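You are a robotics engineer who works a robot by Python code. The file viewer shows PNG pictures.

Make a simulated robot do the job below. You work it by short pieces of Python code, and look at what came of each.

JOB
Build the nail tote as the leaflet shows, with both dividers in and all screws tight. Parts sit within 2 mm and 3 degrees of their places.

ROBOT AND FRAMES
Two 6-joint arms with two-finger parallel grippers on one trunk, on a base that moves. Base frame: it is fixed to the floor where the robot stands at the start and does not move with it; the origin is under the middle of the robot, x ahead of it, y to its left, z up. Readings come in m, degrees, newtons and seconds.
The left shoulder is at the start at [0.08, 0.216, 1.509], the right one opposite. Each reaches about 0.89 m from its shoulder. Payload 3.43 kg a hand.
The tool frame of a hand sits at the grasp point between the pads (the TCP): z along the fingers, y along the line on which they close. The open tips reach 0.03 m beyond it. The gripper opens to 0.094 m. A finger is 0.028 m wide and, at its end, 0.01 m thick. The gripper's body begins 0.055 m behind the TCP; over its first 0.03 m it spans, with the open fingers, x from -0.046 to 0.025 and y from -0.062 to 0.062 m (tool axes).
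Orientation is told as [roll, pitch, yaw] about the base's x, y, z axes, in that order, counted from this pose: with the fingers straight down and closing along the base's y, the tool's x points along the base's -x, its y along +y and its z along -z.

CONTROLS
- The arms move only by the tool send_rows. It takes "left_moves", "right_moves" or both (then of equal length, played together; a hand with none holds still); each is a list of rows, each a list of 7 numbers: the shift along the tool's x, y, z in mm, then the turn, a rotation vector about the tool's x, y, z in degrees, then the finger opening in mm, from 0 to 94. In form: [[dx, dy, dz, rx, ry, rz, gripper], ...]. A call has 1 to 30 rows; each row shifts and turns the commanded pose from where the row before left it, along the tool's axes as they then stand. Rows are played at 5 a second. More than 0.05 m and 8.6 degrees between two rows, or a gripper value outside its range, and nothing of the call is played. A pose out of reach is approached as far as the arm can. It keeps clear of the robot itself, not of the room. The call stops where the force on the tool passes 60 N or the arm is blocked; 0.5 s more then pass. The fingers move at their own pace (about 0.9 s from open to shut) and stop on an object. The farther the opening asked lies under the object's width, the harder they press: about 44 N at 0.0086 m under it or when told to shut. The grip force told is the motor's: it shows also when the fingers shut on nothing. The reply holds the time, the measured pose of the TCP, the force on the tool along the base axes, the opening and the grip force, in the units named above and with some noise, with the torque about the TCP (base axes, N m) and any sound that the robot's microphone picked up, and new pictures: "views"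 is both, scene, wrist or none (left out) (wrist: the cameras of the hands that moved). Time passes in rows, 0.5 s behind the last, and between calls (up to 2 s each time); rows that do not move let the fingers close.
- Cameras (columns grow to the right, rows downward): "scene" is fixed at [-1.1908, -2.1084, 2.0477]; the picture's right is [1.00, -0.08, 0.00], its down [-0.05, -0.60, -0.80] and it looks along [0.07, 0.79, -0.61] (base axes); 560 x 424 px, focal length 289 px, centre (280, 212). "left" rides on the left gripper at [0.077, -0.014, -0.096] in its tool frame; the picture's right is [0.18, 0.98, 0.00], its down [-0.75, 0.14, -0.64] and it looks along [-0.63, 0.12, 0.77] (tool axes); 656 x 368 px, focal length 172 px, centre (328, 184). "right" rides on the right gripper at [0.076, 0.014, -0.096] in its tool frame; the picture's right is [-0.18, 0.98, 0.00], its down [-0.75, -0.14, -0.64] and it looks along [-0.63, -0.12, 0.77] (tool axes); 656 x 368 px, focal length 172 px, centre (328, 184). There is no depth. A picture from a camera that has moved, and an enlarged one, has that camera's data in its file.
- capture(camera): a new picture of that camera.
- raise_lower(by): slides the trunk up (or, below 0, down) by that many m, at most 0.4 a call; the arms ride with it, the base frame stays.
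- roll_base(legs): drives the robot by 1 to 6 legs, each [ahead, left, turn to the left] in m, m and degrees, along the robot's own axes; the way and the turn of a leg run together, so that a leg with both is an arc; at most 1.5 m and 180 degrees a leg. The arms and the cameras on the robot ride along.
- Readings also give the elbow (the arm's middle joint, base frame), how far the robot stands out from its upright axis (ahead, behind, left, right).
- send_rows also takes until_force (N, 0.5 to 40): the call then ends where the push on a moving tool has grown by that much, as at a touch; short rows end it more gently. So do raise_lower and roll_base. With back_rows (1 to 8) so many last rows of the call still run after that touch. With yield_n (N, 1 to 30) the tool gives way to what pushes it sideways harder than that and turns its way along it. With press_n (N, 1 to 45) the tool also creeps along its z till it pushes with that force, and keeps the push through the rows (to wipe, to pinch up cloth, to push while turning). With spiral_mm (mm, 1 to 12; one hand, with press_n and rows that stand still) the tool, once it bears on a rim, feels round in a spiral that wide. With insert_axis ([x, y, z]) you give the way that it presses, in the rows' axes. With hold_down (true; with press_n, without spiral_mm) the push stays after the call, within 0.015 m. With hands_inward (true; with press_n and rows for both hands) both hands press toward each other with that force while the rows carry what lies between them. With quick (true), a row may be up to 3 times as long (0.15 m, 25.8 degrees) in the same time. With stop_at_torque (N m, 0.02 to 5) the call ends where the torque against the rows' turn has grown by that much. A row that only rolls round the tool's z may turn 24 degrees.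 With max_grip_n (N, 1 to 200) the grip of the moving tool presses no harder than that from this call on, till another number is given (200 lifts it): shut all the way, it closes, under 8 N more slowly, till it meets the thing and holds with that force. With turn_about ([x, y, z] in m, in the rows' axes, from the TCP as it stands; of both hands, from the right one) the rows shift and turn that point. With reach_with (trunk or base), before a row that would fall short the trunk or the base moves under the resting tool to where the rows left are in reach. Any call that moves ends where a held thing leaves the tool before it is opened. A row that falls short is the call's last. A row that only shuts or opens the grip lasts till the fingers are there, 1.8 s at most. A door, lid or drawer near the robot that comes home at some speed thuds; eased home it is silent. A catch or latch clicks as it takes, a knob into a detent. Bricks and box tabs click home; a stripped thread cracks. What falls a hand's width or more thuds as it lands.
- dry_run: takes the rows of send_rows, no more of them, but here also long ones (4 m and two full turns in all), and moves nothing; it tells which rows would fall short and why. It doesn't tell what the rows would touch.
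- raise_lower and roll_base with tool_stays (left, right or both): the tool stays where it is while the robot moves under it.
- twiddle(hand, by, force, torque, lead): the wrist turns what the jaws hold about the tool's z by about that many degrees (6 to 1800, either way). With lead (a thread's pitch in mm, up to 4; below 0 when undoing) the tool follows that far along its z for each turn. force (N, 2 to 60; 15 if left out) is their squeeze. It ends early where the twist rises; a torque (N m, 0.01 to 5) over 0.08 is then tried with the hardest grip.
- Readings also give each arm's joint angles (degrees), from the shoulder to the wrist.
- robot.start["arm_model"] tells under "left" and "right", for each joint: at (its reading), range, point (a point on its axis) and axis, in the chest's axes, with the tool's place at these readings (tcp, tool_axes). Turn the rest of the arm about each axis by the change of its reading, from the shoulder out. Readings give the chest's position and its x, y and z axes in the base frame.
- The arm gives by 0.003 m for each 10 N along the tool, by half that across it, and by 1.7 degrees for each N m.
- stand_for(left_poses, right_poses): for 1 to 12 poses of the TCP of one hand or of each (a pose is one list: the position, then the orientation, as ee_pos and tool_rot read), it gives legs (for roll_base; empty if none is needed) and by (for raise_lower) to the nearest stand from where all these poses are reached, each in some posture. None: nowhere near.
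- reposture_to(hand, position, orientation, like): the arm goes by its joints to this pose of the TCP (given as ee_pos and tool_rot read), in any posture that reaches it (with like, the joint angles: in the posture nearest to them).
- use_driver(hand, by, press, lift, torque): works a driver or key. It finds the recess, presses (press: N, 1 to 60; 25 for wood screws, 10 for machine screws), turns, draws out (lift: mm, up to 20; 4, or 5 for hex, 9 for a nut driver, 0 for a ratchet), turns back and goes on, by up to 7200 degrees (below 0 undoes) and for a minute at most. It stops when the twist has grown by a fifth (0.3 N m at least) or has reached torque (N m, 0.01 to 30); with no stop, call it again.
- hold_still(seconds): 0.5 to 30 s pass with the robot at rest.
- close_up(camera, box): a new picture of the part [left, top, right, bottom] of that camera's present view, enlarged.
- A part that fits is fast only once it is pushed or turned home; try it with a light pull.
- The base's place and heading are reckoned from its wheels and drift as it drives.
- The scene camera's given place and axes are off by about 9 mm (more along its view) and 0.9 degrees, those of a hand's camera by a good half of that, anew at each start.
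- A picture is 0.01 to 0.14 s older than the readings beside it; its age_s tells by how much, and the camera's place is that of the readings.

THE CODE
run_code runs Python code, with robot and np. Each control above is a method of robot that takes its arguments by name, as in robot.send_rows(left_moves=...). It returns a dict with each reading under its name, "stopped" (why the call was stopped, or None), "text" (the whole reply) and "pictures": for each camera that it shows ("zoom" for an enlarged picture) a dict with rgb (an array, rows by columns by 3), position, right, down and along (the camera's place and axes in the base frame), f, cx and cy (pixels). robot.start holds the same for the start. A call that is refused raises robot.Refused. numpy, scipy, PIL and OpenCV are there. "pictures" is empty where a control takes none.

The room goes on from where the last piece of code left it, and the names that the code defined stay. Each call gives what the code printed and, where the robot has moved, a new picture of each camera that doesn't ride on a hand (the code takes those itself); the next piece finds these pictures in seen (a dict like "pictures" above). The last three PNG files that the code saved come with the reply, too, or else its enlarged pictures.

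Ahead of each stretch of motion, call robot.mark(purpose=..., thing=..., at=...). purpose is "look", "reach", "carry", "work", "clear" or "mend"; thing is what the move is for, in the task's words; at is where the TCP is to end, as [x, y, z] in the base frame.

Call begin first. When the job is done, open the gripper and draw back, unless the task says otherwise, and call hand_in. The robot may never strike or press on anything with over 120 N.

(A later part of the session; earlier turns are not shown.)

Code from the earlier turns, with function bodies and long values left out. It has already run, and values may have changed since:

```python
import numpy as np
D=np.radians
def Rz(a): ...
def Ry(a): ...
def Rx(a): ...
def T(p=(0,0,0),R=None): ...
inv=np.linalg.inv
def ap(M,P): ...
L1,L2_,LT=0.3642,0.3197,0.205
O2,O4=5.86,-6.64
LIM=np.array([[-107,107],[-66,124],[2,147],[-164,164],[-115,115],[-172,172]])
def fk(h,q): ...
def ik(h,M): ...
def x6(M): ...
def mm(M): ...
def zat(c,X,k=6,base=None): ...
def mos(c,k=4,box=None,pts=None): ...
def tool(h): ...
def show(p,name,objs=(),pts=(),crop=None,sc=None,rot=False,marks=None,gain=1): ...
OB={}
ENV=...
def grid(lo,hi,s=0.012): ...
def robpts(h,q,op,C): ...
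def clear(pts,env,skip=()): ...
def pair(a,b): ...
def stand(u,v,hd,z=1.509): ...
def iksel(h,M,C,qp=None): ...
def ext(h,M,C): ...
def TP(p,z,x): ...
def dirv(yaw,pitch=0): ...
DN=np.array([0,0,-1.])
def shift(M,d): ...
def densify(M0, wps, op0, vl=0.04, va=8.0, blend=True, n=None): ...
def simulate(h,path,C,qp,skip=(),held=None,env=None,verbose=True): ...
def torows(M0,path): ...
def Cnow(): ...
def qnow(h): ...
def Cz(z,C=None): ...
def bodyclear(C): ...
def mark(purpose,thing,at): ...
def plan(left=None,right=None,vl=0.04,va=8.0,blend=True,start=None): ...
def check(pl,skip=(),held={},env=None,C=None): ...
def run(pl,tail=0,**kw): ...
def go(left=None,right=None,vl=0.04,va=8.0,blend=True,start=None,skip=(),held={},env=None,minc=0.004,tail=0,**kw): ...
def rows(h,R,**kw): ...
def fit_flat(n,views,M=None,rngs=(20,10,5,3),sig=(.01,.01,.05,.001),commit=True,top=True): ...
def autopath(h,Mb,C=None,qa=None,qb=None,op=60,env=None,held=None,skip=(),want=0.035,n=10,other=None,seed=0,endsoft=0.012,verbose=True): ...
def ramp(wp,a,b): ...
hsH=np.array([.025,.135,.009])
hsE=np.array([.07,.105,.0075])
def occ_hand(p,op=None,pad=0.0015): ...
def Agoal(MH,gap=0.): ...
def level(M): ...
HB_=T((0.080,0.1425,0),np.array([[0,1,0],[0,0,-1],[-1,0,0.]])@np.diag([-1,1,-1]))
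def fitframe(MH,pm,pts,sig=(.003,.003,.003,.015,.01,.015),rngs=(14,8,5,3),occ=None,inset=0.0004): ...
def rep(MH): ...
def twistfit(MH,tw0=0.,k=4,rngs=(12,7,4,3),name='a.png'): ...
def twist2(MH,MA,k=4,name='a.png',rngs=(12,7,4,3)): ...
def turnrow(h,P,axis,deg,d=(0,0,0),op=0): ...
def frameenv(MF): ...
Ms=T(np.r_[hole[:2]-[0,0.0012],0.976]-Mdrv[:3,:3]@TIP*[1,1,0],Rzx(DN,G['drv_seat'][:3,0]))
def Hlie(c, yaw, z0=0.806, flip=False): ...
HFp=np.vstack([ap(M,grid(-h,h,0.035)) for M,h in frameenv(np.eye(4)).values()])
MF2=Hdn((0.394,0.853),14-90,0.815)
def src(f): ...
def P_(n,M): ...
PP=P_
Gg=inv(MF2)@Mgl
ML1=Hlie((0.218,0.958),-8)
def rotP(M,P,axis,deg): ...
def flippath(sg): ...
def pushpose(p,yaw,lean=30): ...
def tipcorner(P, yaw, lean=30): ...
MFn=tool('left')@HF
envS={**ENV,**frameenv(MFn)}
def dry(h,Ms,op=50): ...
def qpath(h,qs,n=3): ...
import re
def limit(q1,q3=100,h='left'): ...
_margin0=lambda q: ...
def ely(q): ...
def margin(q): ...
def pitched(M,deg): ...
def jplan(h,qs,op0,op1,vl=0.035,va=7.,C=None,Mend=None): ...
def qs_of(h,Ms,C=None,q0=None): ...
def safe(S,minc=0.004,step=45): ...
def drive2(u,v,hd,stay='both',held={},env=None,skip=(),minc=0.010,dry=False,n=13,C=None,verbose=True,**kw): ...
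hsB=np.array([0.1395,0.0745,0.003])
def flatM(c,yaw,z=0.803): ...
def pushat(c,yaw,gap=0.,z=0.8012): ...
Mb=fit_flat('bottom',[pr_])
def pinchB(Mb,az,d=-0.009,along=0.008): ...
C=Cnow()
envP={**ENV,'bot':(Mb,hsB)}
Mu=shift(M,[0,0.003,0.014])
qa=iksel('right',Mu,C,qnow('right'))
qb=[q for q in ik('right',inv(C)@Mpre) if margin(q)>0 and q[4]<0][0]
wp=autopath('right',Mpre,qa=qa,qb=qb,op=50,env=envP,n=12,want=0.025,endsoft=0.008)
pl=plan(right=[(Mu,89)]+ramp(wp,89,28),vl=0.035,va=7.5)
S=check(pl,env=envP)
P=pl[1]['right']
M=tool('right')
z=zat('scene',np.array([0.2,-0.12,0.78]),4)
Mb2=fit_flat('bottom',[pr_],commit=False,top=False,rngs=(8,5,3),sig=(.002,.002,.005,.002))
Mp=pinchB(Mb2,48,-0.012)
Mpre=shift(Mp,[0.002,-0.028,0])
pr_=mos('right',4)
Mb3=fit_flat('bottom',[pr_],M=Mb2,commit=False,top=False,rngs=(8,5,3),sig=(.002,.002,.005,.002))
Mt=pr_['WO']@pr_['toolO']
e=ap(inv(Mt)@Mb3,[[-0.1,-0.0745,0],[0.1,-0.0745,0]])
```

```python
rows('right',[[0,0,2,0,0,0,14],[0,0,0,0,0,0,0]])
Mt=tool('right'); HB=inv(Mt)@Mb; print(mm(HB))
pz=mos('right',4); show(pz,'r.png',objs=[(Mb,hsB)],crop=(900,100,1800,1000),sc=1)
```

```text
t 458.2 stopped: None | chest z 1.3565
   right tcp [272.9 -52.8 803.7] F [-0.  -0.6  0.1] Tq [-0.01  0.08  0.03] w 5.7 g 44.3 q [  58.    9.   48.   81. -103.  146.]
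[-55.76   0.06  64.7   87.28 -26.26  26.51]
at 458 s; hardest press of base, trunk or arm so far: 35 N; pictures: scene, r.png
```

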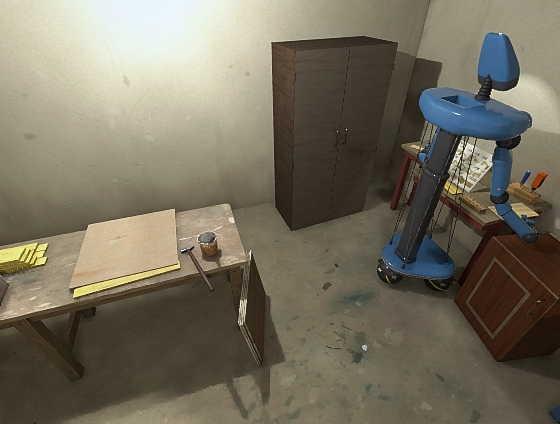

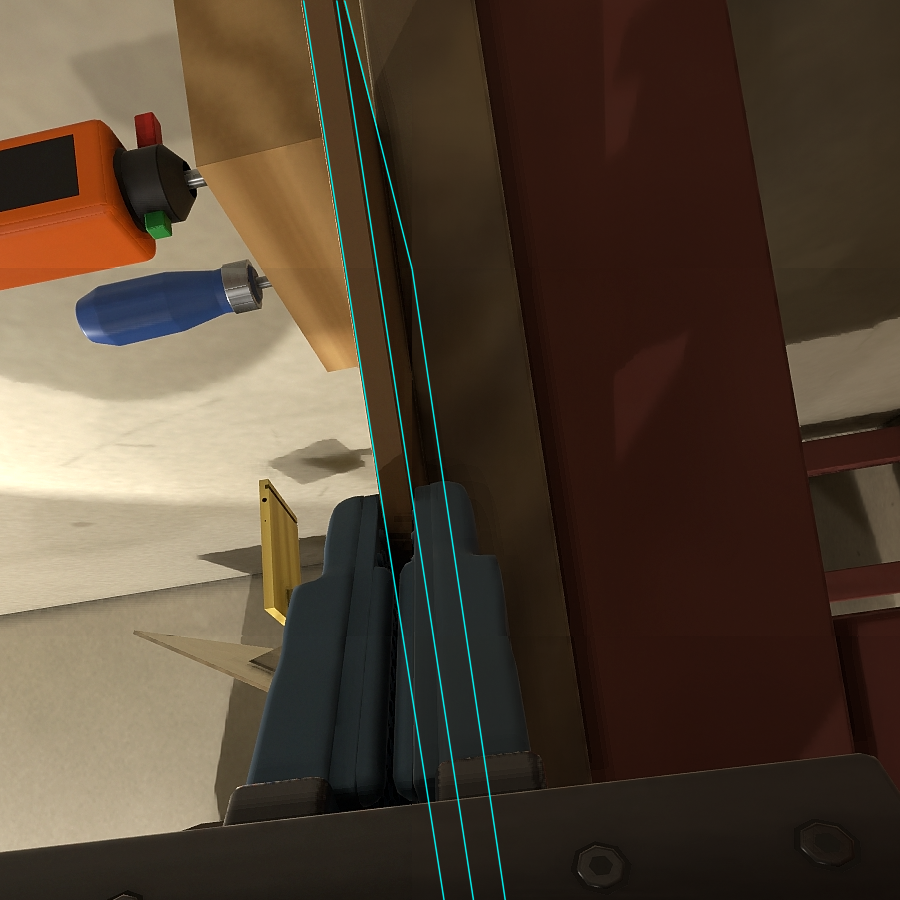

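```python
def tote_env(ML,side=True):
    e={'tB':(ML@HB_,np.array(hsE)),'tA':(Agoal(ML),np.array(hsE)),'tH':(ML,np.array(hsH)),'tbot':(ML@T((0.172,0,0)),np.array([0.003,0.1395,0.0745]))}
    if side: e['tS']=(ML@T((0.14,0,0.0775)),np.array([0.045,0.15,0.0075]))
    return e
envN={k:v for k,v in ENV.items() if k!='side2'}
def bestq(h,M,C,op=0.05,env=None,skip=(),br=None):
    out=None
    for q in ik(h,inv(C)@M):
        if br is not None and q[4]*br<0: continue
        if abs(q[0])>107: continue
        mg=margin(q)
        if mg<0: continue
        c=clear(robpts(h,q,op,C),env or ENV,skip)
        if out is None or mg>out[1]: out=(q,mg,c)
    return out
import itertools,time
t0=time.time(); ST=[]
for u,v,hd in itertools.product(np.arange(-0.36,-0.11,0.04),np.arange(0.5,0.9,0.04),range(-40,41,10)):
    for z in(1.33,1.39,1.45,1.509):
        Cs=stand(u,v,hd,z)
        if ext('left',ML1@Gg,Cs)>0.672: continue
        if bodyclear(Cs)[0]<0.02: continue
        b=bestq('left',ML1@Gg,Cs,0.02,envN,br=1)
        if b and b[1]>2 and b[2][0]>0.02: ST.append((round(u,3),round(v,3),hd,z))
print(len(ST),time.time()-t0)
def best_task(Ms_list,op,env,skip=(),top=6,stands=None):
    R=[]
    for st in stands or ST:
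        Cs=stand(*st); bb=None
        for j,Ms_ in enumerate(Ms_list):
            if any(ext('right',M,Cs)>0.674 for M in Ms_): continue
            bs=[bestq('right',M,Cs,op,env,skip,br=-1) for M in Ms_]
            if not all(bs): continue
            sc=min(min(b[1]/100 for b in bs)*0.5+0.01,min(b[2][0] for b in bs))
            if bb is None or sc>bb[0]: bb=(round(sc,4),st,j,[np.round(b[0]).astype(int).tolist() for b in bs][0],min((b[2] for b in bs)))
        if bb: R.append(bb)
    R.sort(key=lambda r:-r[0]); return R
env1={**envN,**tote_env(ML1,False)}
for uc,vc in((0.46,0.7875),(0.50,0.7875)):
    opts=[]
    for lean in(0,15,30):
        for sx in(1,-1):
            z=DN*np.cos(D(lean))+np.array([0,-1,0])*np.sin(D(lean)); opts.append([TP(np.array([uc,vc,0.803])-z*0.03+[0,0,0.014*np.sin(D(lean))],z,[0,sx,0])])
    R=best_task(opts,0.094,env1,skip=(('fing','b1'),('fing','b2')),stands=[s for s in ST if s[1]>0.7]); print(uc,vc,len(R))
    for r in R[:8]: print('  ',r)
print(time.time()-t0)
```

```text
1178 2.8776698112487793
0.46 0.7875 75
   (0.0147, (np.float64(-0.28), np.float64(0.82), 30, 1.33), 2, [13, 43, 43, -14, -91, 108], (0.0147, ('fing', 'tA')))
   (0.0147, (np.float64(-0.24), np.float64(0.82), 30, 1.39), 2, [11, 36, 45, -14, -86, 110], (0.0147, ('fing', 'tA')))
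   (0.0147, (np.float64(-0.24), np.float64(0.86), 20, 1.33), 2, [3, 39, 50, -14, -94, 106], (0.0147, ('fing', 'tA')))
   (0.0147, (np.float64(-0.24), np.float64(0.86), 30, 1.33), 2, [16, 31, 64, -15, -99, 103], (0.0147, ('fing', 'tA')))
   (0.0147, (np.float64(-0.2), np.float64(0.86), 20, 1.39), 2, [2, 32, 52, -14, -89, 109], (0.0147, ('fing', 'tA')))
   (0.0147, (np.float64(-0.2), np.float64(0.86), 30, 1.39), 2, [14, 25, 64, -14, -93, 105], (0.0147, ('fing', 'tA')))
   (0.0147, (np.float64(-0.16), np.float64(0.86), 20, 1.45), 2, [1, 27, 49, -14, -81, 112], (0.0147, ('fing', 'tA')))
   (0.0147, (np.float64(-0.16), np.float64(0.86), 30, 1.45), 2, [13, 19, 61, -14, -85, 109], (0.0147, ('fing', 'tA')))
0.5 0.7875 49
   (0.0516, (np.float64(-0.2), np.float64(0.86), 30, 1.39), 4, [10, 40, 33, -28, -86, 115], (0.0516, ('fore', 'leaf')))
   (0.0446, (np.float64(-0.24), np.float64(0.86), 30, 1.33), 4, [11, 47, 32, -28, -90, 112], (0.0446, ('fore', 'tbot')))
   (0.0415, (np.float64(-0.2), np.float64(0.82), 40, 1.39), 4, [18, 34, 45, -28, -91, 114], (0.0415, ('fore', 'leaf')))
   (0.0406, (np.float64(-0.2), np.float64(0.86), 20, 1.33), 4, [-2, 46, 33, -28, -92, 114], (0.0406, ('fore', 'leaf')))
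   (0.0392, (np.float64(-0.16), np.float64(0.86), 30, 1.39), 4, [8, 29, 53, -28, -94, 113], (0.0392, ('fore', 'leaf')))
   (0.0388, (np.float64(-0.16), np.float64(0.86), 20, 1.39), 4, [-3, 40, 34, -27, -87, 118], (0.0388, ('fore', 'leaf')))
   (0.0313, (np.float64(-0.24), np.float64(0.78), 40, 1.33), 4, [16, 45, 35, -27, -93, 115], (0.0313, ('fore', 'leaf')))
   (0.0299, (np.float64(-0.16), np.float64(0.86), 40, 1.39), 4, [21, 22, 64, -28, -96, 108], (0.0299, ('fore', 'tbot')))
3.719391107559204
at 458 s; hardest press of base, trunk or arm so far: 35 N; pictures: none, as the robot has not moved
```

```python
ST=[tuple(float(a) for a in s) for s in ST]
def botM(ML,h): # bottom panel pose in the frame, raised by h; panel x -> frame y, panel -y (pinched edge) -> up
    x=ML[:3,1]; y=-ML[:3,2]; return T(ap(ML,[0.172,0,-0.0015+h]),np.stack([x,y,np.cross(x,y)],1))
Mi0=botM(ML1,0)@inv(HB); Mi1=botM(ML1,0.155)@inv(HB); PP('Mi0',Mi0)
env0={**envN}
tasks={}
tasks['bot']=best_task([[Mi0,Mi1]],0.006,env0)
RK=OB['rack'][0]
def vert(p,az,lean=0,laz=0): z=DN*np.cos(D(lean))+dirv(laz)*np.sin(D(lean)); return TP(p,z,dirv(az))
tasks['rackD']=best_task([[vert(ap(RK,[0,0.015,0.0295+0.02+d]),az) for d in(0,0.035)] for az in(0,90,180,270)],0.018,{k:v for k,v in env0.items() if k!='rack'})
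for nm,y in(('near',-0.1425),('far',0.1425)):
    tasks['dow'+nm]=best_task([[vert(ap(ML1,[0.15,y,0.07+h]),az) for h in(0.033,0.06)] for az in(0,90,180,270)],0.018,env0)
    tasks['scr'+nm]=best_task([[vert(ap(ML1,[0.115,y,0.085+h]),az) for h in(0.17,0.211)] for az in(0,90,180,270)],0.046,env0)
tasks['rackS']=best_task([[vert(ap(RK,[0,0.015,0.0255+h]),az) for h in(0.168,0.21)] for az in(0,90,180,270)],0.046,env0)
tasks['drv']=best_task([[Ms,shift(Ms,[0,0,0.06])]],0.064,{k:v for k,v in env0.items() if k not in('drv','blue')})
tasks['side2']=best_task([[TP(np.array([0.49,0.7875,0.803])-z*0.03+[0,0,0.005],z,[0,1,0])] for z in[DN*np.cos(D(l))+np.array([0,-1,0])*np.sin(D(l)) for l in(15,25)]],0.094,env1,skip=(('fing','b1'),('fing','b2')))
tasks['side1']=best_task([[vert([0.0852,0.4745+dv,0.833],az,l,la)] for az in(84.4,-95.6) for l,la in((0,0),(20,84.4),(20,-95.6)) for dv in(0,)],0.094,env0,skip=(('fing','b1'),))
tasks['place']=best_task([[vert(ap(ML1,[0.14,0,0.07+h]),az,l,82) for h in(0.033,0.06)] for az in(82,-98) for l in(0,20)],0.09,env0)
OKs={k:{r[1]:r for r in v if r[0]>0.011} for k,v in tasks.items()}
for k,v in OKs.items():
    a=np.array(list(v.keys())); print(k,len(v),a.min(0) if len(a) else None,a.max(0) if len(a) else None)
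def both(*ks):
    s=set(OKs[ks[0]])
    for k in ks[1:]: s&=set(OKs[k])
    return sorted(s,key=lambda st:-min(OKs[k][st][0] for k in ks))
for ks in[('bot','rackD','downear','dowfar','side2','place'),('bot','rackD','downear','dowfar'),('rackD','downear','dowfar'),('side2','place'),('side1','place'),('rackS','scrnear'),('rackS','scrfar'),('scrnear','scrfar'),('drv','rackS'),('drv','scrnear')]:
    b=both(*ks); print(ks,len(b),b[:6])
```

```text
Mi0 p [389.5 944.5 959.3] x [0.113 0.825 0.554] y [ 0.991 -0.137  0.003] z [ 0.078  0.549 -0.832]
bot 71 [-0.36  0.5  10.    1.33] [-0.16   0.86  40.     1.509]
rackD 746 [ -0.36   0.5  -40.     1.33] [-0.12   0.86  30.     1.509]
downear 43 [-0.36  0.58  0.    1.33] [-0.12   0.86  40.     1.509]
scrnear 0 None None
dowfar 2 [-0.24  0.74 40.    1.33] [-0.2   0.78 40.    1.39]
scrfar 0 None None
rackS 143 [ -0.36   0.66 -40.     1.39] [-0.12   0.86  10.     1.509]
drv 62 [ -0.28   0.5  -10.     1.33] [-0.12  0.66 40.    1.45]
side2 21 [-0.24  0.78 20.    1.33] [-0.16  0.86 40.    1.45]
side1 904 [ -0.36   0.5  -40.     1.33] [-0.12   0.86  40.     1.509]
place 63 [-0.32  0.54 20.    1.33] [-0.16  0.86 40.    1.45]
('bot', 'rackD', 'downear', 'dowfar', 'side2', 'place') 0 []
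('bot', 'rackD', 'downear', 'dowfar') 0 []
('rackD', 'downear', 'dowfar') 0 []
('side2', 'place') 10 [(-0.16, 0.86, 30.0, 1.45), (-0.2, 0.82, 30.0, 1.39), (-0.16, 0.86, 20.0, 1.39), (-0.16, 0.86, 20.0, 1.45), (-0.2, 0.78, 40.0, 1.39), (-0.2, 0.86, 30.0, 1.39)]
('side1', 'place') 25 [(-0.24, 0.58, 40.0, 1.33), (-0.24, 0.58, 40.0, 1.39), (-0.32, 0.82, 20.0, 1.33), (-0.32, 0.66, 30.0, 1.33), (-0.28, 0.82, 20.0, 1.33), (-0.28, 0.86, 20.0, 1.39)]
('rackS', 'scrnear') 0 []
('rackS', 'scrfar') 0 []
('scrnear', 'scrfar') 0 []
('drv', 'rackS') 0 []
('drv', 'scrnear') 0 []
at 458 s; hardest press of base, trunk or arm so far: 35 N; pictures: none, as the robot has not moved
```

```python
print(len([s for s in ST if s[3]>1.5]))
for st in[(-0.24,0.74,-20,1.509),(-0.176,0.839,10,1.509),(-0.24,0.70,-20,1.509)]:
    Cs=stand(*st); print(st,st in ST,ext('left',ML1@Gg,Cs),bodyclear(Cs),bestq('left',ML1@Gg,Cs,0.02,envN,br=1))
    for y in(-0.1425,0.1425):
      for h in(0.17,0.211):
        M=vert(ap(ML1,[0.115,y,0.085+h]),180); print('   ',y,h,np.round(M[:3,3],3),round(ext('right',M,Cs),3),[(np.round(q),round(margin(q),1),clear(robpts('right',q,0.046,Cs),env0)) for q in ik('right',inv(Cs)@M) if q[4]<0 and abs(q[0])<107])
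PP('ML1',ML1)
```

```text
155
(-0.24, 0.74, -20, 1.509) True 0.6481957341165905 (0.1264, ('cable', 'b1')) (array([ 49.6871, -10.8087,  49.773 , -44.8148,  60.1562, -63.6908]), np.float64(5.457549634176528), (0.05, ('fing', 'b2')))
    -0.1425 0.17 [0.312 0.801 1.131] 0.646 [(array([ -48.,   51.,   51.,   -0., -101.,   28.]), np.float64(-75.2), (0.0409, ('fing', 'leaf')))]
    -0.1425 0.211 [0.312 0.801 1.172] 0.637 [(array([ -48.,   52.,   55.,   -0., -108.,   28.]), np.float64(-76.6), (0.075, ('fing', 'leaf')))]
    0.1425 0.17 [0.352 1.083 1.131] 0.841 []
    0.1425 0.211 [0.352 1.083 1.172] 0.833 []
(-0.176, 0.839, 10, 1.509) False 0.6590625710361553 (0.0541, ('cable', 'b1')) (array([ -36.0965,   -4.1803,   43.545 ,   22.9127,   52.9235, -104.2961]), np.float64(12.5242911048833), (0.05, ('fing', 'b2')))
    -0.1425 0.17 [0.312 0.801 1.131] 0.441 [(array([ -13.,   15.,  113.,   -0., -128.,   23.]), -13.0, (0.0409, ('fing', 'leaf')))]
    -0.1425 0.211 [0.312 0.801 1.172] 0.426 [(array([ -13.,   19.,  116.,   -0., -135.,   23.]), -19.9, (0.075, ('fing', 'leaf')))]
    0.1425 0.17 [0.352 1.083 1.131] 0.629 [(array([ -37.,   47.,   59.,   -0., -105.,   47.]), np.float64(-54.5), (0.2303, ('wrist', 'wall')))]
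    0.1425 0.211 [0.352 1.083 1.172] 0.619 [(array([ -37.,   48.,   63.,   -0., -111.,   47.]), np.float64(-56.2), (0.2303, ('wrist', 'wall')))]
(-0.24, 0.7, -20, 1.509) True 0.6536712040254394 (0.1067, ('cable', 'b1')) (array([ 61.9898,  -7.3994,  46.7724, -57.021 ,  65.9302, -57.8491]), np.float64(11.584891589135193), (0.05, ('fing', 'b2')))
    -0.1425 0.17 [0.312 0.801 1.131] 0.665 [(array([-51.,  57.,  39.,  -0., -96.,  31.]), np.float64(-85.3), (0.0409, ('fing', 'leaf')))]
    -0.1425 0.211 [0.312 0.801 1.172] 0.656 [(array([ -51.,   57.,   45.,   -0., -103.,   31.]), np.float64(-85.8), (0.075, ('fing', 'leaf')))]
    0.1425 0.17 [0.352 1.083 1.131] 0.869 []
    0.1425 0.211 [0.352 1.083 1.172] 0.861 []
ML1 p [218. 958. 876.] x [ 0.99  -0.139  0.   ] y [0.139 0.99  0.   ] z [-0. -0.  1.]
at 458 s; hardest press of base, trunk or arm so far: 35 N; pictures: none, as the robot has not moved
```

```python
def ely(q):
    r=L1*np.sin(D(q[1]+O2)); y=0.2156+r*np.sin(D(q[0])); x=0.0797+r*np.cos(D(q[0]))
    return y if x<0.085 else 0.14+np.hypot(max(y-0.14,0),x-0.085)
ST=[]
for u,v,hd in itertools.product(np.arange(-0.36,-0.11,0.03),np.arange(0.5,0.89,0.03),range(-40,41,10)):
    for z in(1.39,1.43,1.47,1.509):
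        Cs=stand(u,v,hd,z)
        if ext('left',ML1@Gg,Cs)>0.672: continue
        if bodyclear(Cs)[0]<0.02: continue
        b=bestq('left',ML1@Gg,Cs,0.02,envN,br=1)
        if b and b[1]>2 and b[2][0]>0.02: ST.append((round(float(u),3),round(float(v),3),hd,z))
def alltasks(ML,zt=0.):
  tasks={}
  tasks['bot']=best_task([[Mi0,Mi1]],0.006,env0)
  tasks['rackD']=best_task([[vert(ap(RK,[0,0.015,0.0295+0.02+d]),az) for d in(0,0.035)] for az in(90,180)],0.018,{k:v for k,v in env0.items() if k!='rack'})
  sg=np.sign(ML[2,2])
  for nm,y in(('near',-0.1425*sg),('far',0.1425*sg)):
    tasks['dow'+nm]=best_task([[vert(ap(ML,[0.15,y,sg*(0.07+h)]),az) for h in(0.033,0.06)] for az in(90,180)],0.018,env0)
    tasks['scr'+nm]=best_task([[vert(ap(ML,[0.115,y,sg*(0.085+h)]),az) for h in(0.17,0.211)] for az in(90,180)],0.046,env0)
  tasks['rackS']=best_task([[vert(ap(RK,[0,0.015,0.0255+h]),az) for h in(0.168,0.21)] for az in(90,180)],0.046,env0)
  tasks['drv']=best_task([[Ms,shift(Ms,[0,0,0.06])]],0.064,{k:v for k,v in env0.items() if k not in('drv','blue')})
  tasks['side2']=best_task([[TP(np.array([0.49,0.7875,0.803])-z*0.03+[0,0,0.005],z,[0,1,0])] for z in[DN*np.cos(D(l))+np.array([0,-1,0])*np.sin(D(l)) for l in(15,25)]],0.094,env1,skip=(('fing','b1'),('fing','b2')))
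  tasks['side1']=best_task([[vert([0.0852,0.4745,0.833],az,l,la)] for az in(84.4,-95.6) for l,la in((0,0),(20,84.4))],0.094,env0,skip=(('fing','b1'),))
  tasks['place']=best_task([[vert(ap(ML,[0.14,0,sg*(0.07+h)]),az,l,82) for h in(0.033,0.06)] for az in(82,-98) for l in(0,20)],0.09,env0)
  return {k:{r[1]:r for r in v if r[0]>0.012} for k,v in tasks.items()}
OKs=alltasks(ML1)
for k,v in OKs.items():
    a=np.array(list(v.keys())); print(k,len(v),a.min(0) if len(a) else None,a.max(0) if len(a) else None)
for ks in[('bot','rackD','downear','dowfar','side2','place'),('bot','rackD','downear','dowfar','place'),('rackD','downear','dowfar'),('dowfar','side2','place'),('side1','place'),('side1','place','rackD','downear','dowfar'),('rackS','scrnear'),('rackS','scrfar'),('scrnear','scrfar'),('drv','rackS'),('drv','scrnear')]:
    b=both(*ks); print(ks,len(b),b[:6])
```

```text
bot 612 [ -0.36   0.5  -40.     1.39] [-0.12   0.89  40.     1.509]
rackD 1751 [ -0.36   0.5  -40.     1.39] [-0.12   0.89  40.     1.509]
downear 793 [ -0.36   0.5  -40.     1.39] [-0.12   0.89  40.     1.509]
scrnear 244 [ -0.36   0.5  -40.     1.39] [-0.12   0.89  20.     1.509]
dowfar 104 [-0.3   0.68  0.    1.39] [-0.12   0.89  40.     1.509]
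scrfar 132 [ -0.33   0.62 -30.     1.39] [-0.12   0.89  40.     1.509]
rackS 403 [ -0.36   0.62 -40.     1.39] [-0.12   0.89  20.     1.509]
drv 93 [ -0.27   0.5  -10.     1.39] [-0.12   0.65  40.     1.509]
side2 26 [-0.27  0.77 20.    1.39] [-0.15  0.86 40.    1.47]
side1 1873 [ -0.36   0.5  -40.     1.39] [-0.12   0.89  40.     1.509]
place 805 [ -0.36   0.5  -40.     1.39] [-0.12   0.89  40.     1.509]
('bot', 'rackD', 'downear', 'dowfar', 'side2', 'place') 0 []
('bot', 'rackD', 'downear', 'dowfar', 'place') 7 [(-0.12, 0.89, 0, 1.509), (-0.21, 0.86, 20, 1.47), (-0.12, 0.86, 0, 1.47), (-0.15, 0.86, 10, 1.47), (-0.15, 0.89, 0, 1.47), (-0.18, 0.83, 20, 1.47)]
('rackD', 'downear', 'dowfar') 7 [(-0.12, 0.89, 0, 1.509), (-0.21, 0.86, 20, 1.47), (-0.12, 0.86, 0, 1.47), (-0.15, 0.86, 10, 1.47), (-0.15, 0.89, 0, 1.47), (-0.18, 0.83, 20, 1.47)]
('dowfar', 'side2', 'place') 19 [(-0.18, 0.83, 40, 1.47), (-0.18, 0.86, 40, 1.47), (-0.21, 0.83, 40, 1.43), (-0.18, 0.86, 30, 1.43), (-0.24, 0.86, 40, 1.43), (-0.18, 0.83, 30, 1.43)]
('side1', 'place') 477 [(-0.27, 0.77, 10, 1.47), (-0.18, 0.86, -20, 1.39), (-0.24, 0.56, 30, 1.39), (-0.27, 0.83, 10, 1.43), (-0.15, 0.8, -10, 1.39), (-0.12, 0.71, -10, 1.47)]
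('side1', 'place', 'rackD', 'downear', 'dowfar') 6 [(-0.12, 0.89, 0, 1.509), (-0.21, 0.86, 20, 1.47), (-0.15, 0.86, 10, 1.47), (-0.15, 0.89, 0, 1.47), (-0.18, 0.83, 20, 1.47), (-0.18, 0.86, 20, 1.47)]
('rackS', 'scrnear') 77 [(-0.27, 0.86, -30, 1.509), (-0.27, 0.89, -30, 1.509), (-0.3, 0.83, -20, 1.509), (-0.36, 0.86, -10, 1.47), (-0.33, 0.89, -20, 1.47), (-0.3, 0.86, -20, 1.509)]
('rackS', 'scrfar') 33 [(-0.21, 0.89, 0, 1.509), (-0.18, 0.89, -10, 1.509), (-0.12, 0.89, -20, 1.509), (-0.15, 0.89, -10, 1.509), (-0.18, 0.86, 0, 1.509), (-0.21, 0.86, 10, 1.509)]
('scrnear', 'scrfar') 0 []
('drv', 'rackS') 0 []
('drv', 'scrnear') 9 [(-0.18, 0.5, 0, 1.43), (-0.15, 0.5, 0, 1.47), (-0.18, 0.5, 0, 1.39), (-0.12, 0.5, 0, 1.47), (-0.18, 0.5, 10, 1.47), (-0.21, 0.5, 10, 1.43)]
at 458 s; hardest press of base, trunk or arm so far: 35 N; pictures: none, as the robot has not moved
```

```python
ML1=Hlie((0.219,0.965),-8); Mi0=botM(ML1,0)@inv(HB); Mi1=botM(ML1,0.155)@inv(HB)
env1={**envN,**tote_env(ML1,False)}
ST=[]
for u,v,hd in itertools.product(np.arange(-0.22,-0.11,0.015),np.arange(0.80,0.885,0.015),(5,10,15,20,25,30)):
    for z in(1.41,1.44,1.46,1.48):
        Cs=stand(u,v,hd,z)
        if ext('left',ML1@Gg,Cs)>0.672 or bodyclear(Cs)[0]<0.025: continue
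        b=bestq('left',ML1@Gg,Cs,0.02,envN,br=1)
        if b and b[1]>2 and b[2][0]>0.02: ST.append((round(float(u),3),round(float(v),3),hd,z))
OKs=alltasks(ML1)
base=lambda k:{s[:3] for s in OKs[k]}
good=base('bot')&base('rackD')&base('downear')&base('dowfar')&base('side2')&base('place')
for b in sorted(good): print(b,bodyclear(stand(*b,1.44)),{k:[(s[3]) for s in sorted(OKs[k]) if s[:3]==b] for k in('bot','rackD','downear','dowfar','side2','place')})
```

```text
(-0.205, 0.845, 25) (0.0449, ('wheel', 'ward')) {'bot': [1.41, 1.44, 1.46, 1.48], 'rackD': [1.41, 1.44, 1.46, 1.48], 'downear': [1.48], 'dowfar': [1.41, 1.44, 1.46, 1.48], 'side2': [1.41], 'place': [1.41, 1.44, 1.46, 1.48]}
(-0.205, 0.86, 25) (0.0299, ('wheel', 'ward')) {'bot': [1.41, 1.44, 1.46, 1.48], 'rackD': [1.41, 1.44, 1.46, 1.48], 'downear': [1.48], 'dowfar': [1.41, 1.44, 1.46, 1.48], 'side2': [1.41], 'place': [1.41, 1.44, 1.46, 1.48]}
(-0.19, 0.86, 20) (0.0346, ('wheel', 'ward')) {'bot': [1.41, 1.44, 1.46, 1.48], 'rackD': [1.41, 1.44, 1.46, 1.48], 'downear': [1.48], 'dowfar': [1.41, 1.44, 1.46, 1.48], 'side2': [1.41], 'place': [1.41, 1.44, 1.46, 1.48]}
(-0.19, 0.86, 25) (0.0308, ('wheel', 'ward')) {'bot': [1.41, 1.44, 1.46, 1.48], 'rackD': [1.41, 1.44, 1.46, 1.48], 'downear': [1.48], 'dowfar': [1.41, 1.44, 1.46, 1.48], 'side2': [1.41, 1.44], 'place': [1.41, 1.44, 1.46, 1.48]}
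(-0.175, 0.83, 25) (0.0309, ('cable', 'b1')) {'bot': [1.41, 1.44, 1.46, 1.48], 'rackD': [1.41, 1.44, 1.46, 1.48], 'downear': [1.48], 'dowfar': [1.41, 1.44, 1.46, 1.48], 'side2': [1.41], 'place': [1.41, 1.44, 1.46, 1.48]}
(-0.175, 0.845, 25) (0.0309, ('cable', 'b1')) {'bot': [1.41, 1.44, 1.46, 1.48], 'rackD': [1.41, 1.44, 1.46, 1.48], 'downear': [1.48], 'dowfar': [1.41, 1.44, 1.46, 1.48], 'side2': [1.41, 1.44], 'place': [1.41, 1.44, 1.46, 1.48]}
(-0.175, 0.86, 25) (0.0316, ('wheel', 'ward')) {'bot': [1.41, 1.44, 1.46, 1.48], 'rackD': [1.41, 1.44, 1.46, 1.48], 'downear': [1.48], 'dowfar': [1.41, 1.44, 1.46, 1.48], 'side2': [1.41, 1.44], 'place': [1.41, 1.44, 1.46, 1.48]}
(-0.175, 0.875, 15) (0.026, ('wheel', 'ward')) {'bot': [1.41, 1.44, 1.46, 1.48], 'rackD': [1.41, 1.44, 1.46, 1.48], 'downear': [1.48], 'dowfar': [1.41, 1.44, 1.46, 1.48], 'side2': [1.41], 'place': [1.41, 1.44, 1.46, 1.48]}
at 458 s; hardest press of base, trunk or arm so far: 35 N; pictures: none, as the robot has not moved
```

```python
S1=(-0.19,0.848,22)
def drivepath(C,u,v,hd,n=13):
    h0=np.degrees(np.arctan2(C[1,0],C[0,0])); th=D(hd-h0); d=Rz(h0).T@np.array([u-C[0,3],v-C[1,3],0])
    V=lambda a:np.eye(2) if abs(a)<1e-6 else np.array([[np.sin(a),-(1-np.cos(a))],[1-np.cos(a),np.sin(a)]])/a
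    w=np.linalg.solve(V(th),d[:2]); return [T(C[:3,3]+Rz(h0)@np.r_[V(th*t)@w*t,0],Rz(h0+np.degrees(th)*t)) for t in np.linspace(0,1,n)]
Ml=tool('left')
for z in(1.38,1.40,1.42):
    print(z); q=qnow('left')
    for Ct in drivepath(Cz(z),*S1):
        q=iksel('left',Ml,Ct,q)
        if q is None: print('  out'); break
        print('  ',np.round(Ct[:2,3],3),np.round(q),round(ely(q),3),round(ext('left',Ml,Ct),3),bodyclear(Ct),clear(robpts('left',q,0.05,Ct),envS))
```

```text
1.38
   [-0.137  0.816] [-43. -14.  84.  60.  81. -64.] 0.25 0.554 (0.0777, ('cable', 'b1')) (0.0181, ('cam', 'b2'))
   [-0.14  0.82] [-45. -12.  82.  60.  80. -63.] 0.241 0.561 (0.0738, ('cable', 'b1')) (0.0181, ('cam', 'b2'))
   [-0.144  0.824] [-46.  -9.  80.  59.  78. -63.] 0.231 0.568 (0.0703, ('cable', 'b1')) (0.0181, ('cam', 'b2'))
   [-0.148  0.827] [-48.  -7.  78.  59.  77. -62.] 0.22 0.576 (0.067, ('cable', 'b1')) (0.0181, ('cam', 'b2'))
   [-0.152  0.83 ] [-49.  -4.  76.  58.  76. -62.] 0.208 0.583 (0.0642, ('cable', 'b1')) (0.0181, ('cam', 'b2'))
   [-0.157  0.833] [-51.  -2.  73.  58.  75. -61.] 0.197 0.591 (0.0617, ('cable', 'b1')) (0.0181, ('cam', 'b2'))
   [-0.161  0.836] [-52.   1.  70.  57.  74. -60.] 0.187 0.599 (0.0596, ('cable', 'b1')) (0.0181, ('cam', 'b2'))
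   [-0.166  0.839] [-54.   3.  67.  56.  74. -59.] 0.181 0.608 (0.0578, ('cable', 'b1')) (0.0181, ('cam', 'b2'))
   [-0.17   0.841] [-55.   6.  64.  55.  73. -58.] 0.179 0.616 (0.0565, ('cable', 'b1')) (0.0181, ('cam', 'b2'))
   [-0.175  0.843] [-57.   8.  61.  54.  72. -56.] 0.183 0.624 (0.0554, ('cable', 'b1')) (0.0181, ('cam', 'b2'))
   [-0.18   0.845] [-59.  11.  57.  53.  72. -55.] 0.19 0.633 (0.0541, ('wheel', 'ward')) (0.0181, ('cam', 'b2'))
   [-0.185  0.847] [-60.  14.  53.  52.  71. -53.] 0.196 0.641 (0.0491, ('wheel', 'ward')) (0.0181, ('cam', 'b2'))
   [-0.19   0.848] [-62.  17.  49.  51.  71. -51.] 0.201 0.65 (0.0448, ('wheel', 'ward')) (0.0181, ('cam', 'b2'))
1.4
   [-0.137  0.816] [-43. -12.  79.  60.  83. -60.] 0.243 0.572 (0.0761, ('cable', 'b1')) (0.0181, ('cam', 'b2'))
   [-0.14  0.82] [-45. -10.  77.  59.  82. -60.] 0.234 0.579 (0.0721, ('cable', 'b1')) (0.0181, ('cam', 'b2'))
   [-0.144  0.824] [-46.  -8.  75.  59.  80. -59.] 0.223 0.586 (0.0684, ('cable', 'b1')) (0.0181, ('cam', 'b2'))
   [-0.148  0.827] [-48.  -5.  72.  58.  79. -59.] 0.212 0.593 (0.0652, ('cable', 'b1')) (0.0181, ('cam', 'b2'))
   [-0.152  0.83 ] [-49.  -3.  70.  57.  79. -58.] 0.201 0.601 (0.0622, ('cable', 'b1')) (0.0181, ('cam', 'b2'))
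   [-0.157  0.833] [-51.  -0.  67.  57.  78. -57.] 0.191 0.608 (0.0597, ('cable', 'b1')) (0.0181, ('cam', 'b2'))
   [-0.161  0.836] [-52.   2.  64.  56.  77. -56.] 0.183 0.616 (0.0575, ('cable', 'b1')) (0.0181, ('cam', 'b2'))
   [-0.166  0.839] [-54.   5.  61.  55.  76. -55.] 0.18 0.624 (0.0557, ('cable', 'b1')) (0.0181, ('cam', 'b2'))
   [-0.17   0.841] [-55.   8.  57.  54.  76. -54.] 0.183 0.632 (0.0542, ('cable', 'b1')) (0.0181, ('cam', 'b2'))
   [-0.175  0.843] [-57.  10.  54.  53.  75. -52.] 0.19 0.64 (0.0532, ('cable', 'b1')) (0.0181, ('cam', 'b2'))
   [-0.18   0.845] [-59.  13.  50.  52.  75. -50.] 0.197 0.649 (0.0525, ('cable', 'b1')) (0.0181, ('cam', 'b2'))
   [-0.185  0.847] [-60.  17.  45.  51.  75. -48.] 0.204 0.657 (0.0491, ('wheel', 'ward')) (0.0181, ('cam', 'b2'))
   [-0.19   0.848] [-62.  20.  39.  50.  75. -46.] 0.21 0.665 (0.0448, ('wheel', 'ward')) (0.0181, ('cam', 'b2'))
1.42
   [-0.137  0.816] [-43. -10.  73.  59.  85. -57.] 0.235 0.591 (0.0752, ('cable', 'b1')) (0.0181, ('cam', 'b2'))
   [-0.14  0.82] [-45.  -8.  71.  59.  84. -56.] 0.225 0.597 (0.0711, ('cable', 'b1')) (0.0181, ('cam', 'b2'))
   [-0.144  0.824] [-46.  -6.  69.  58.  83. -56.] 0.214 0.604 (0.0674, ('cable', 'b1')) (0.0181, ('cam', 'b2'))
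   [-0.148  0.827] [-48.  -3.  66.  57.  82. -55.] 0.203 0.611 (0.0641, ('cable', 'b1')) (0.0181, ('cam', 'b2'))
   [-0.152  0.83 ] [-49.  -1.  63.  57.  81. -54.] 0.193 0.618 (0.0611, ('cable', 'b1')) (0.0181, ('cam', 'b2'))
   [-0.157  0.833] [-51.   2.  60.  56.  80. -53.] 0.185 0.626 (0.0585, ('cable', 'b1')) (0.0181, ('cam', 'b2'))
   [-0.161  0.836] [-52.   5.  57.  55.  80. -52.] 0.182 0.633 (0.0562, ('cable', 'b1')) (0.0181, ('cam', 'b2'))
   [-0.166  0.839] [-54.   7.  53.  54.  79. -51.] 0.185 0.641 (0.0544, ('cable', 'b1')) (0.0181, ('cam', 'b2'))
   [-0.17   0.841] [-55.  10.  49.  53.  79. -49.] 0.192 0.649 (0.0529, ('cable', 'b1')) (0.0181, ('cam', 'b2'))
   [-0.175  0.843] [-57.  13.  45.  52.  79. -47.] 0.2 0.657 (0.0519, ('cable', 'b1')) (0.0181, ('cam', 'b2'))
   [-0.18   0.845] [-59.  17.  40.  51.  79. -45.] 0.208 0.665 (0.0512, ('cable', 'b1')) (0.0181, ('cam', 'b2'))
   [-0.185  0.847] [-60.  21.  33.  50.  80. -42.] 0.217 0.673 (0.0491, ('wheel', 'ward')) (0.0181, ('cam', 'b2'))
   [-0.19   0.848] [-62.  27.  23.  48.  82. -38.] 0.228 0.681 (0.0448, ('wheel', 'ward')) (0.0181, ('cam', 'b2'))
at 458 s; hardest press of base, trunk or arm so far: 35 N; pictures: none, as the robot has not moved
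```

```python
C=Cnow()
def probe(h,qs,n=4):
    Ms=[];qa=qnow(h)
    for qb in qs:
        Ms+=[C@fk(h,qa+(np.array(qb)-qa)*t)[3] for t in np.linspace(0,1,n+1)[1:]]; qa=np.array(qb,float)
    return Ms
for q3 in(45,70):
  for q1 in(-30,-40,-50,-60,-70,-80):
    q2s=np.arange(-10,41,2.5)
    Ms=probe('left',[[0,-10,q3+20,20,70,-30],[q1,-10,q3,55,75,-50]],4)+[C@fk('left',[q1,a,q3,55,75,-50])[3] for a in q2s[1:]]
    t=dry('left',Ms)['text']; m=re.search(r'short: (.*?)\(',t); print(q3,q1,t[:200] if m else 'ok')
```

```text
45 -30 ok
45 -40 ok
45 -50 ok
45 -60 left hand would fall short: row 13, 14, 15, 16, 17, 18, 19, 20, 21, 22, 23, 24, 25, 26, 27, 28 (row 13: the arm would meet the robot's body; short by 0.015 m and 1.0 degrees; no clear posture reaches 
45 -70 left hand would fall short: row 8, 9, 10, 11, 12, 13, 14, 15, 16, 17, 18, 19, 20, 21, 22, 23, 24, 25, 26, 27, 28 (row 8: the arm would meet the robot's body; short by 0.027 m and 5.0 degrees; no clear
45 -80 left hand would fall short: row 8, 9, 10, 11, 12, 13, 14, 15, 16, 17, 18, 19, 20, 21, 22, 23, 24, 25, 26, 27, 28 (row 8: the arm would meet the robot's body; short by 0.067 m and 11.0 degrees; no clea
70 -30 ok
70 -40 ok
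70 -50 ok
70 -60 left hand would fall short: row 13, 14, 15, 16, 17, 18, 19, 20, 21, 22, 23, 24, 25, 26, 27, 28 (row 13: the arm would meet the robot's body; short by 0.014 m and 1.0 degrees; no clear posture reaches 
70 -70 left hand would fall short: row 8, 9, 10, 11, 12, 13, 14, 15, 16, 17, 18, 19, 20, 21, 22, 23, 24, 25, 26, 27, 28 (row 8: the arm would meet the robot's body; short by 0.044 m and 6.0 degrees; no clear
70 -80 left hand would fall short: row 8, 9, 10, 11, 12, 13, 14, 15, 16, 17, 18, 19, 20, 21, 22, 23, 24, 25, 26, 27, 28 (row 8: the arm would meet the robot's body; short by 0.101 m and 14.0 degrees; no clea
at 458 s; hardest press of base, trunk or arm so far: 35 N; pictures: scene
```

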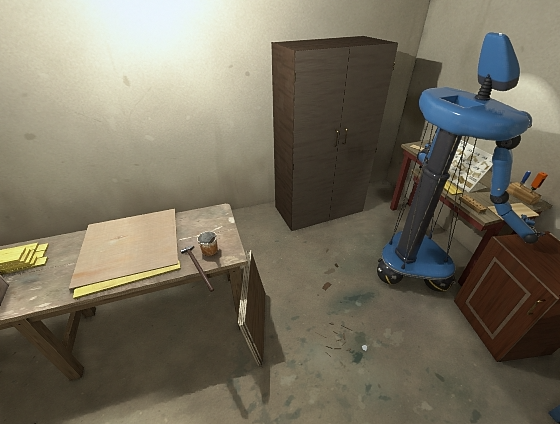

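```python
for q3 in(45,):
  for q1 in(-52,-54,-56,-58):
    q2s=np.arange(-10,71,4)
    Ms=probe('left',[[0,-10,q3+20,20,70,-30],[q1,-10,q3,55,75,-50]],4)+[C@fk('left',[q1,a,q3,55,75,-50])[3] for a in q2s[1:]]
    t=dry('left',Ms)['text']; m=re.search(r'short: row (.*?)\(',t); print(q3,q1,[int(q2s[int(a)-8]) for a in m.group(1).split(',')] if m else 'ok')
Ml=tool('left')
for z in(1.38,1.40):
  for S_ in((-0.17,0.85,10),(-0.15,0.80,0),(-0.19,0.848,22)):
    print(z,S_); q=qnow('left')
    for Ct in drivepath(Cz(z,Cnow()),*S_,n=10):
        q=iksel('left',Ml,Ct,q)
        if q is None: print('  out'); break
        print('  ',np.round(Ct[:2,3],3),np.round(q),round(ely(q),3),round(ext('left',Ml,Ct),3),bodyclear(Ct)[0])
```

```text
45 -52 ok
45 -54 [58, 62, 66, 70]
45 -56 [46, 50, 54, 58, 62, 66, 70]
45 -58 [6, 10, 14, 18, 22, 26, 30, 34, 38, 42, 46, 50, 54, 58, 62, 66, 70]
1.38 (-0.17, 0.85, 10)
   [-0.126  0.303] [ 60.   3.  68. -48.  63.  50.] 0.263 0.606 0.0374
   [-0.126  0.364] [ 52.  -6.  77. -43.  57.  45.] 0.216 0.579 0.035
   [-0.127  0.425] [ 42. -12.  83. -35.  52.  36.] 0.188 0.559 0.0337
   [-0.13   0.486] [ 27. -17.  87. -20.  47.  21.] 0.183 0.545 0.0337
   [-0.134  0.547] [  9. -19.  89.   1.  45.  -1.] 0.202 0.539 0.0348
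   [-0.139  0.608] [-10. -19.  88.  23.  48. -24.] 0.23 0.541 0.0372
   [-0.145  0.669] [-27. -15.  86.  39.  55. -40.] 0.243 0.55 0.0406
   [-0.152  0.729] [-40. -10.  81.  48.  62. -50.] 0.231 0.566 0.0449
   [-0.16  0.79] [-49.  -2.  74.  53.  68. -56.] 0.2 0.59 0.0504
   [-0.17  0.85] [-56.   6.  63.  56.  74. -58.] 0.179 0.619 0.0572
1.38 (-0.15, 0.8, 0)
   [-0.126  0.303] [ 60.   3.  68. -48.  63.  50.] 0.263 0.606 0.0374
   [-0.129  0.359] [ 55.  -5.  76. -44.  58.  46.] 0.22 0.581 0.0399
   [-0.131  0.414] [ 47. -11.  82. -38.  54.  39.] 0.19 0.562 0.0423
   [-0.134  0.469] [ 36. -16.  86. -27.  49.  28.] 0.176 0.547 0.0447
   [-0.137  0.524] [ 23. -20.  89. -11.  46.  11.] 0.181 0.537 0.0471
   [-0.139  0.579] [  6. -22.  90.  10.  46. -10.] 0.205 0.533 0.0496
   [-0.142  0.634] [-11. -21.  90.  30.  52. -30.] 0.234 0.535 0.0522
   [-0.145  0.69 ] [-26. -18.  88.  43.  59. -45.] 0.249 0.543 0.0547
   [-0.147  0.745] [-38. -13.  84.  51.  67. -54.] 0.245 0.555 0.0572
   [-0.15  0.8 ] [-46.  -8.  79.  56.  73. -60.] 0.223 0.573 0.0597
1.38 (-0.19, 0.848, 22)
   [-0.126  0.303] [ 60.   3.  68. -48.  63.  50.] 0.263 0.606 0.0374
   [-0.123  0.365] [ 51.  -6.  77. -43.  57.  45.] 0.216 0.579 0.0284
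   [-0.122  0.426] [ 38. -12.  83. -33.  51.  35.] 0.191 0.559 0.0221
   [-0.124  0.487] [ 21. -16.  86. -17.  46.  18.] 0.192 0.547 0.0185
   [-0.128  0.548] [  1. -17.  87.   5.  44.  -5.] 0.214 0.544 0.0178
   [-0.136  0.609] [-18. -15.  86.  25.  48. -26.] 0.234 0.55 0.0198
   [-0.145  0.67 ] [-34. -11.  82.  38.  54. -40.] 0.232 0.564 0.0247
   [-0.158  0.73 ] [-46.  -4.  75.  46.  60. -48.] 0.205 0.586 0.0323
   [-0.173  0.789] [-55.   5.  65.  50.  65. -52.] 0.18 0.615 0.0425
   [-0.19   0.848] [-62.  17.  49.  51.  71. -51.] 0.201 0.65 0.0448
1.4 (-0.17, 0.85, 10)
   [-0.126  0.303] [ 60.   4.  62. -46.  66.  46.] 0.275 0.622 0.0343
   [-0.126  0.364] [ 52.  -4.  71. -41.  60.  42.] 0.225 0.596 0.0321
   [-0.127  0.425] [ 42. -11.  78. -33.  55.  34.] 0.195 0.577 0.0309
   [-0.13   0.486] [ 27. -16.  82. -19.  50.  19.] 0.188 0.563 0.0309
   [-0.134  0.547] [  9. -18.  83.   1.  49.  -1.] 0.204 0.558 0.0319
   [-0.139  0.608] [-10. -17.  83.  22.  52. -22.] 0.228 0.559 0.0342
   [-0.145  0.669] [-27. -14.  80.  37.  58. -38.] 0.238 0.568 0.0376
   [-0.152  0.729] [-40.  -8.  75.  47.  65. -47.] 0.225 0.584 0.0422
   [-0.16  0.79] [-49.  -1.  68.  52.  71. -52.] 0.193 0.607 0.048
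   [-0.17  0.85] [-56.   9.  56.  55.  77. -54.] 0.185 0.635 0.055
1.4 (-0.15, 0.8, 0)
   [-0.126  0.303] [ 60.   4.  62. -46.  66.  46.] 0.275 0.622 0.0343
   [-0.129  0.359] [ 55.  -3.  70. -42.  61.  43.] 0.229 0.599 0.0368
   [-0.131  0.414] [ 47. -10.  77. -36.  57.  36.] 0.198 0.58 0.0394
   [-0.134  0.469] [ 36. -15.  81. -26.  52.  26.] 0.182 0.565 0.0419
   [-0.137  0.524] [ 23. -18.  84. -10.  49.  10.] 0.185 0.556 0.0445
   [-0.139  0.579] [  6. -20.  85.  10.  50. -10.] 0.206 0.552 0.0471
   [-0.142  0.634] [-11. -19.  84.  29.  55. -28.] 0.232 0.554 0.0498
   [-0.145  0.69 ] [-26. -16.  82.  42.  62. -42.] 0.245 0.561 0.0524
   [-0.147  0.745] [-38. -12.  79.  50.  69. -51.] 0.239 0.573 0.055
   [-0.15  0.8 ] [-46.  -6.  73.  55.  75. -56.] 0.216 0.591 0.0576
1.4 (-0.19, 0.848, 22)
   [-0.126  0.303] [ 60.   4.  62. -46.  66.  46.] 0.275 0.622 0.0343
   [-0.123  0.365] [ 51.  -4.  71. -41.  60.  42.] 0.224 0.596 0.026
   [-0.122  0.426] [ 38. -11.  78. -32.  54.  32.] 0.197 0.577 0.0205
   [-0.124  0.487] [ 21. -15.  81. -16.  50.  17.] 0.196 0.566 0.0175
   [-0.128  0.548] [  1. -16.  82.   4.  48.  -4.] 0.214 0.563 0.017
   [-0.136  0.609] [-18. -14.  80.  24.  51. -24.] 0.231 0.568 0.0187
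   [-0.145  0.67 ] [-34.  -9.  76.  37.  57. -37.] 0.226 0.582 0.0229
   [-0.158  0.73 ] [-46.  -2.  69.  44.  63. -45.] 0.199 0.603 0.0298
   [-0.173  0.789] [-55.   7.  58.  48.  68. -48.] 0.184 0.631 0.0396
   [-0.19   0.848] [-62.  20.  39.  50.  75. -46.] 0.21 0.665 0.0448
at 458 s; hardest press of base, trunk or arm so far: 35 N; pictures: scene
```

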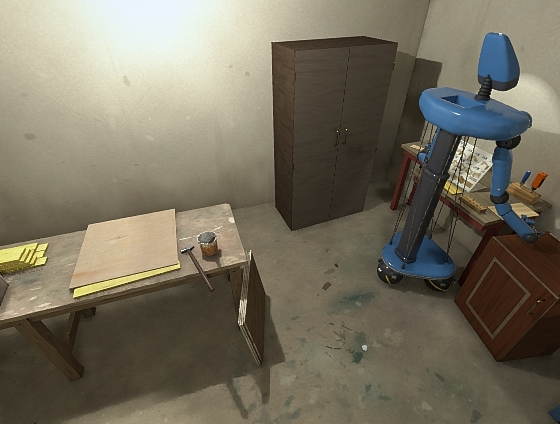

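```python
LIM[0,0]=-54
S0=(-0.20,0.76,5); ZT=1.415; C0=stand(*S0,ZT)
q=qnow('left'); Ml=tool('left')
for Ct in drivepath(Cz(ZT,Cnow()),*S0,n=8):
    q=iksel('left',Ml,Ct,q); print('  ',np.round(Ct[:2,3],3),np.round(q),round(ely(q),3),round(ext('left',Ml,Ct),3),bodyclear(Ct)[0])
qL0=q
def Hroll(c,yaw,ro,pit=0): # ro=90 standing (B down), 0 lying
    return T(c,Rz(yaw)@Ry(pit)@Rx(-ro))
PP('chk',Hroll(MF2[:3,3],14,90))
def laypath(MF):
    c=MF[:3,3]; y0=np.degrees(np.arctan2(MF[1,0],MF[0,0]))
    return [shift(MF,[0,0,0.016]),Hroll((0.368,0.875,0.994),y0-4,76),Hroll((0.325,0.908,0.992),y0-10,55),Hroll((0.275,0.94,0.965),-2,32),Hroll((0.232,0.962,0.918),-7,11),Hroll((0.214,0.966,0.893),-8,0,1.5)]
envL={**ENV,'div1':OB['div1'],'div2':OB['div2']}
HFg=ap(inv(Gg),HFp)
path=densify(MFn@Gg,[M@Gg for M in laypath(MFn)],0,0.035,7)
qg=iksel('left',MFn@Gg,C0,qL0); print('grip q',np.round(qg))
Sx=simulate('left',[(M,18) for M,_ in path],C0,qg,held=HFg,env=envL)
for q,(M,_) in zip(Sx['qs'],path): print(np.round(q),round(margin(q)),np.round(M[:3,3],3),clear({'held':(ap(M,HFg),0)},envL),clear(robpts('left',q,0.02,C0),envL))
```

```text
[-0.126  0.303] [ 60.   6.  56. -45.  68.  43.] 0.285 0.635 0.0327
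   [-0.134  0.369] [ 51.  -2.  66. -39.  62.  39.] 0.233 0.61 0.0391
   [-0.143  0.435] [ 39.  -9.  73. -29.  56.  29.] 0.204 0.592 0.0463
   [-0.153  0.5  ] [ 23. -13.  76. -13.  52.  13.] 0.199 0.581 0.0543
   [-0.163  0.565] [  5. -14.  77.   8.  51.  -7.] 0.211 0.579 0.0631
   [-0.175  0.63 ] [-12. -11.  75.  26.  55. -25.] 0.223 0.585 0.0728
   [-0.187  0.695] [-27.  -6.  71.  39.  61. -38.] 0.217 0.598 0.0833
   [-0.2   0.76] [-38.   1.  63.  46.  68. -45.] 0.197 0.619 0.0947
chk p [394. 853. 965.] x [0.97  0.242 0.   ] y [-0.  0. -1.] z [-0.242  0.97   0.   ]
grip q [-31.   8.  72.  78.  42. -73.]
left 15 rows; margin 10.3 (2, array([-29.,   0.,  86.,  84.,  34., -96.])) max step 22 ext 0.585 clear (0.0125, ('held', 'side2'), 4) end q [ -1. -23.  88. -27.  26. -65.]
[-31.   7.  75.  80.  41. -77.] 13 [0.407 0.86  0.978] (0.013, ('held', 'side2')) (0.0376, ('wrist', 'leaf'))
[-30.   3.  81.  82.  38. -87.] 11 [0.397 0.868 0.988] (0.0159, ('held', 'side2')) (0.0537, ('body', 'leaf'))
[-29.   0.  86.  84.  34. -96.] 10 [0.384 0.877 0.992] (0.0153, ('held', 'side2')) (0.0565, ('body', 'leaf'))
[ -27.   -3.   89.   83.   31. -102.] 12 [0.371 0.886 0.993] (0.0137, ('held', 'side2')) (0.0637, ('body', 'leaf'))
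[ -25.   -6.   92.   82.   27. -107.] 15 [0.357 0.896 0.993] (0.0125, ('held', 'side2')) (0.0741, ('body', 'leaf'))
[ -23.   -9.   95.   80.   23. -112.] 18 [0.344 0.906 0.991] (0.0127, ('held', 'side2')) (0.086, ('body', 'leaf'))
[ -21.  -12.   96.   74.   20. -113.] 20 [0.33  0.915 0.986] (0.0214, ('held', 'div2')) (0.0899, ('cam', 'b2'))
[ -19.  -14.   97.   63.   17. -109.] 22 [0.315 0.924 0.979] (0.0243, ('held', 'b2')) (0.0909, ('cam', 'b2'))
[ -16.  -17.   97.   48.   14. -101.] 23 [0.301 0.933 0.971] (0.0189, ('held', 'div1')) (0.0945, ('cam', 'b2'))
[-13. -19.  97.  27.  13. -86.] 22 [0.286 0.941 0.96 ] (0.0183, ('held', 'div1')) (0.0945, ('body', 'b2'))
[-10. -20.  95.   5.  15. -72.] 21 [0.273 0.948 0.946] (0.0162, ('held', 'div1')) (0.0824, ('body', 'b2'))
[ -7. -21.  93. -11.  18. -63.] 20 [0.259 0.954 0.931] (0.0148, ('held', 'div1')) (0.0738, ('body', 'b2'))
[ -4. -22.  91. -22.  22. -60.] 18 [0.246 0.96  0.916] (0.0144, ('held', 'div1')) (0.0698, ('body', 'b2'))
[ -2. -23.  89. -26.  25. -63.] 17 [0.234 0.963 0.9  ] (0.0142, ('held', 'div1')) (0.0705, ('body', 'b2'))
[ -1. -23.  88. -27.  26. -65.] 16 [0.229 0.964 0.893] (0.0133, ('held', 'div2')) (0.0667, ('fing', 'b2'))
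at 458 s; hardest press of base, trunk or arm so far: 35 N; pictures: none, as the robot has not moved
```

```python
BP=np.vstack([grid((-.1395,-.0745,0),(.1395,-.0745,0),0.025),grid((-.1395,.0745,0),(.1395,.0745,0),0.025),grid((-.1395,-.0745,0),(-.1395,.0745,0),0.025),grid((.1395,-.0745,0),(.1395,.0745,0),0.025),grid((-.07,0,0),(.07,0,0),0.035)]); BP=np.unique(np.round(BP,5),axis=0)
HBp=ap(HB,BP)
Cs_=drivepath(Cz(ZT,Cnow()),*S0,n=8)
sweep=np.vstack([ap(M,HFg)[::3] for M,_ in path[::2]])
qn=qnow('right'); qf=iksel('right',Mi1,C0,np.array([-20,25,80,-30,-95,100.])); print(np.round(qn),np.round(qf),margin(qf),np.round(iksel('right',Mi0,C0,qf)))
def carry_clear(q):
    c=9
    for i,Ct in enumerate(Cs_):
        pts=robpts('right',q,0.006,Ct); pts['held']=(ap(Ct@fk('right',q)[3],HBp),0.003)
        c=min(c,clear(pts,envS)[0])
    c=min(c,pair({k:pts[k] for k in('held','wrist','neck','cam','fore')},{'s':(sweep,0.01)})[0])
    return c
def plen(qa,qb):
    Ms=[fk('right',qa+(qb-qa)*t)[3] for t in np.linspace(0,1,5)]
    return sum(np.linalg.norm(x6(inv(A)@B)[:3])+0.2*np.linalg.norm(x6(inv(A)@B)[3:]) for A,B in zip(Ms,Ms[1:]))
def cst(q): return plen(qn,q)+plen(q,qf)+20*max(0,0.04-carry_clear(q))+0.05*max(0,4-margin(q))
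rng=np.random.default_rng(0); best=None
for t in(0.3,0.5,0.7):
    q=qn+(qf-qn)*t; q[1]+=20; b=cst(q); s=10
    for it in range(200):
        d=rng.normal(size=6)*s*(rng.random(6)<0.5); c=cst(q+d)
        if c<b: b=c; q=q+d
        if it%40==39: s*=0.65
    M=fk('right',q)[3]; print(round(b,3),np.round(q),carry_clear(q),np.round(M[:3,3],3),np.round(M[:3,2],2),np.round(M[:3,1],2))
    if best is None or b<best[0]: best=(b,q)
print(plen(qn,qf))
```

```text
[  58.    9.   48.   81. -103.  146.] [-26.  40.  79.  26. -96. 137.] 19.060943139238276 [-26.  35.  61.  27. -74. 126.]
1.739 [  14.   38.   59.   68. -101.  139.] 0.0097 [ 0.652 -0.167 -0.34 ] [ 0.08  0.92 -0.39] [ 0.67 -0.34 -0.66]
1.311 [ 21.  37.  81.  85. -99. 144.] 0.0406 [ 0.641 -0.211 -0.186] [ 0.25  0.96 -0.16] [ 0.84 -0.29 -0.46]
1.794 [  12.   33.   78.   57. -106.  134.] 0.0057 [ 0.624 -0.166 -0.331] [ 0.1   0.8  -0.59] [ 0.82 -0.4  -0.4 ]
1.064852911900621
at 458 s; hardest press of base, trunk or arm so far: 35 N; pictures: none, as the robot has not moved
```

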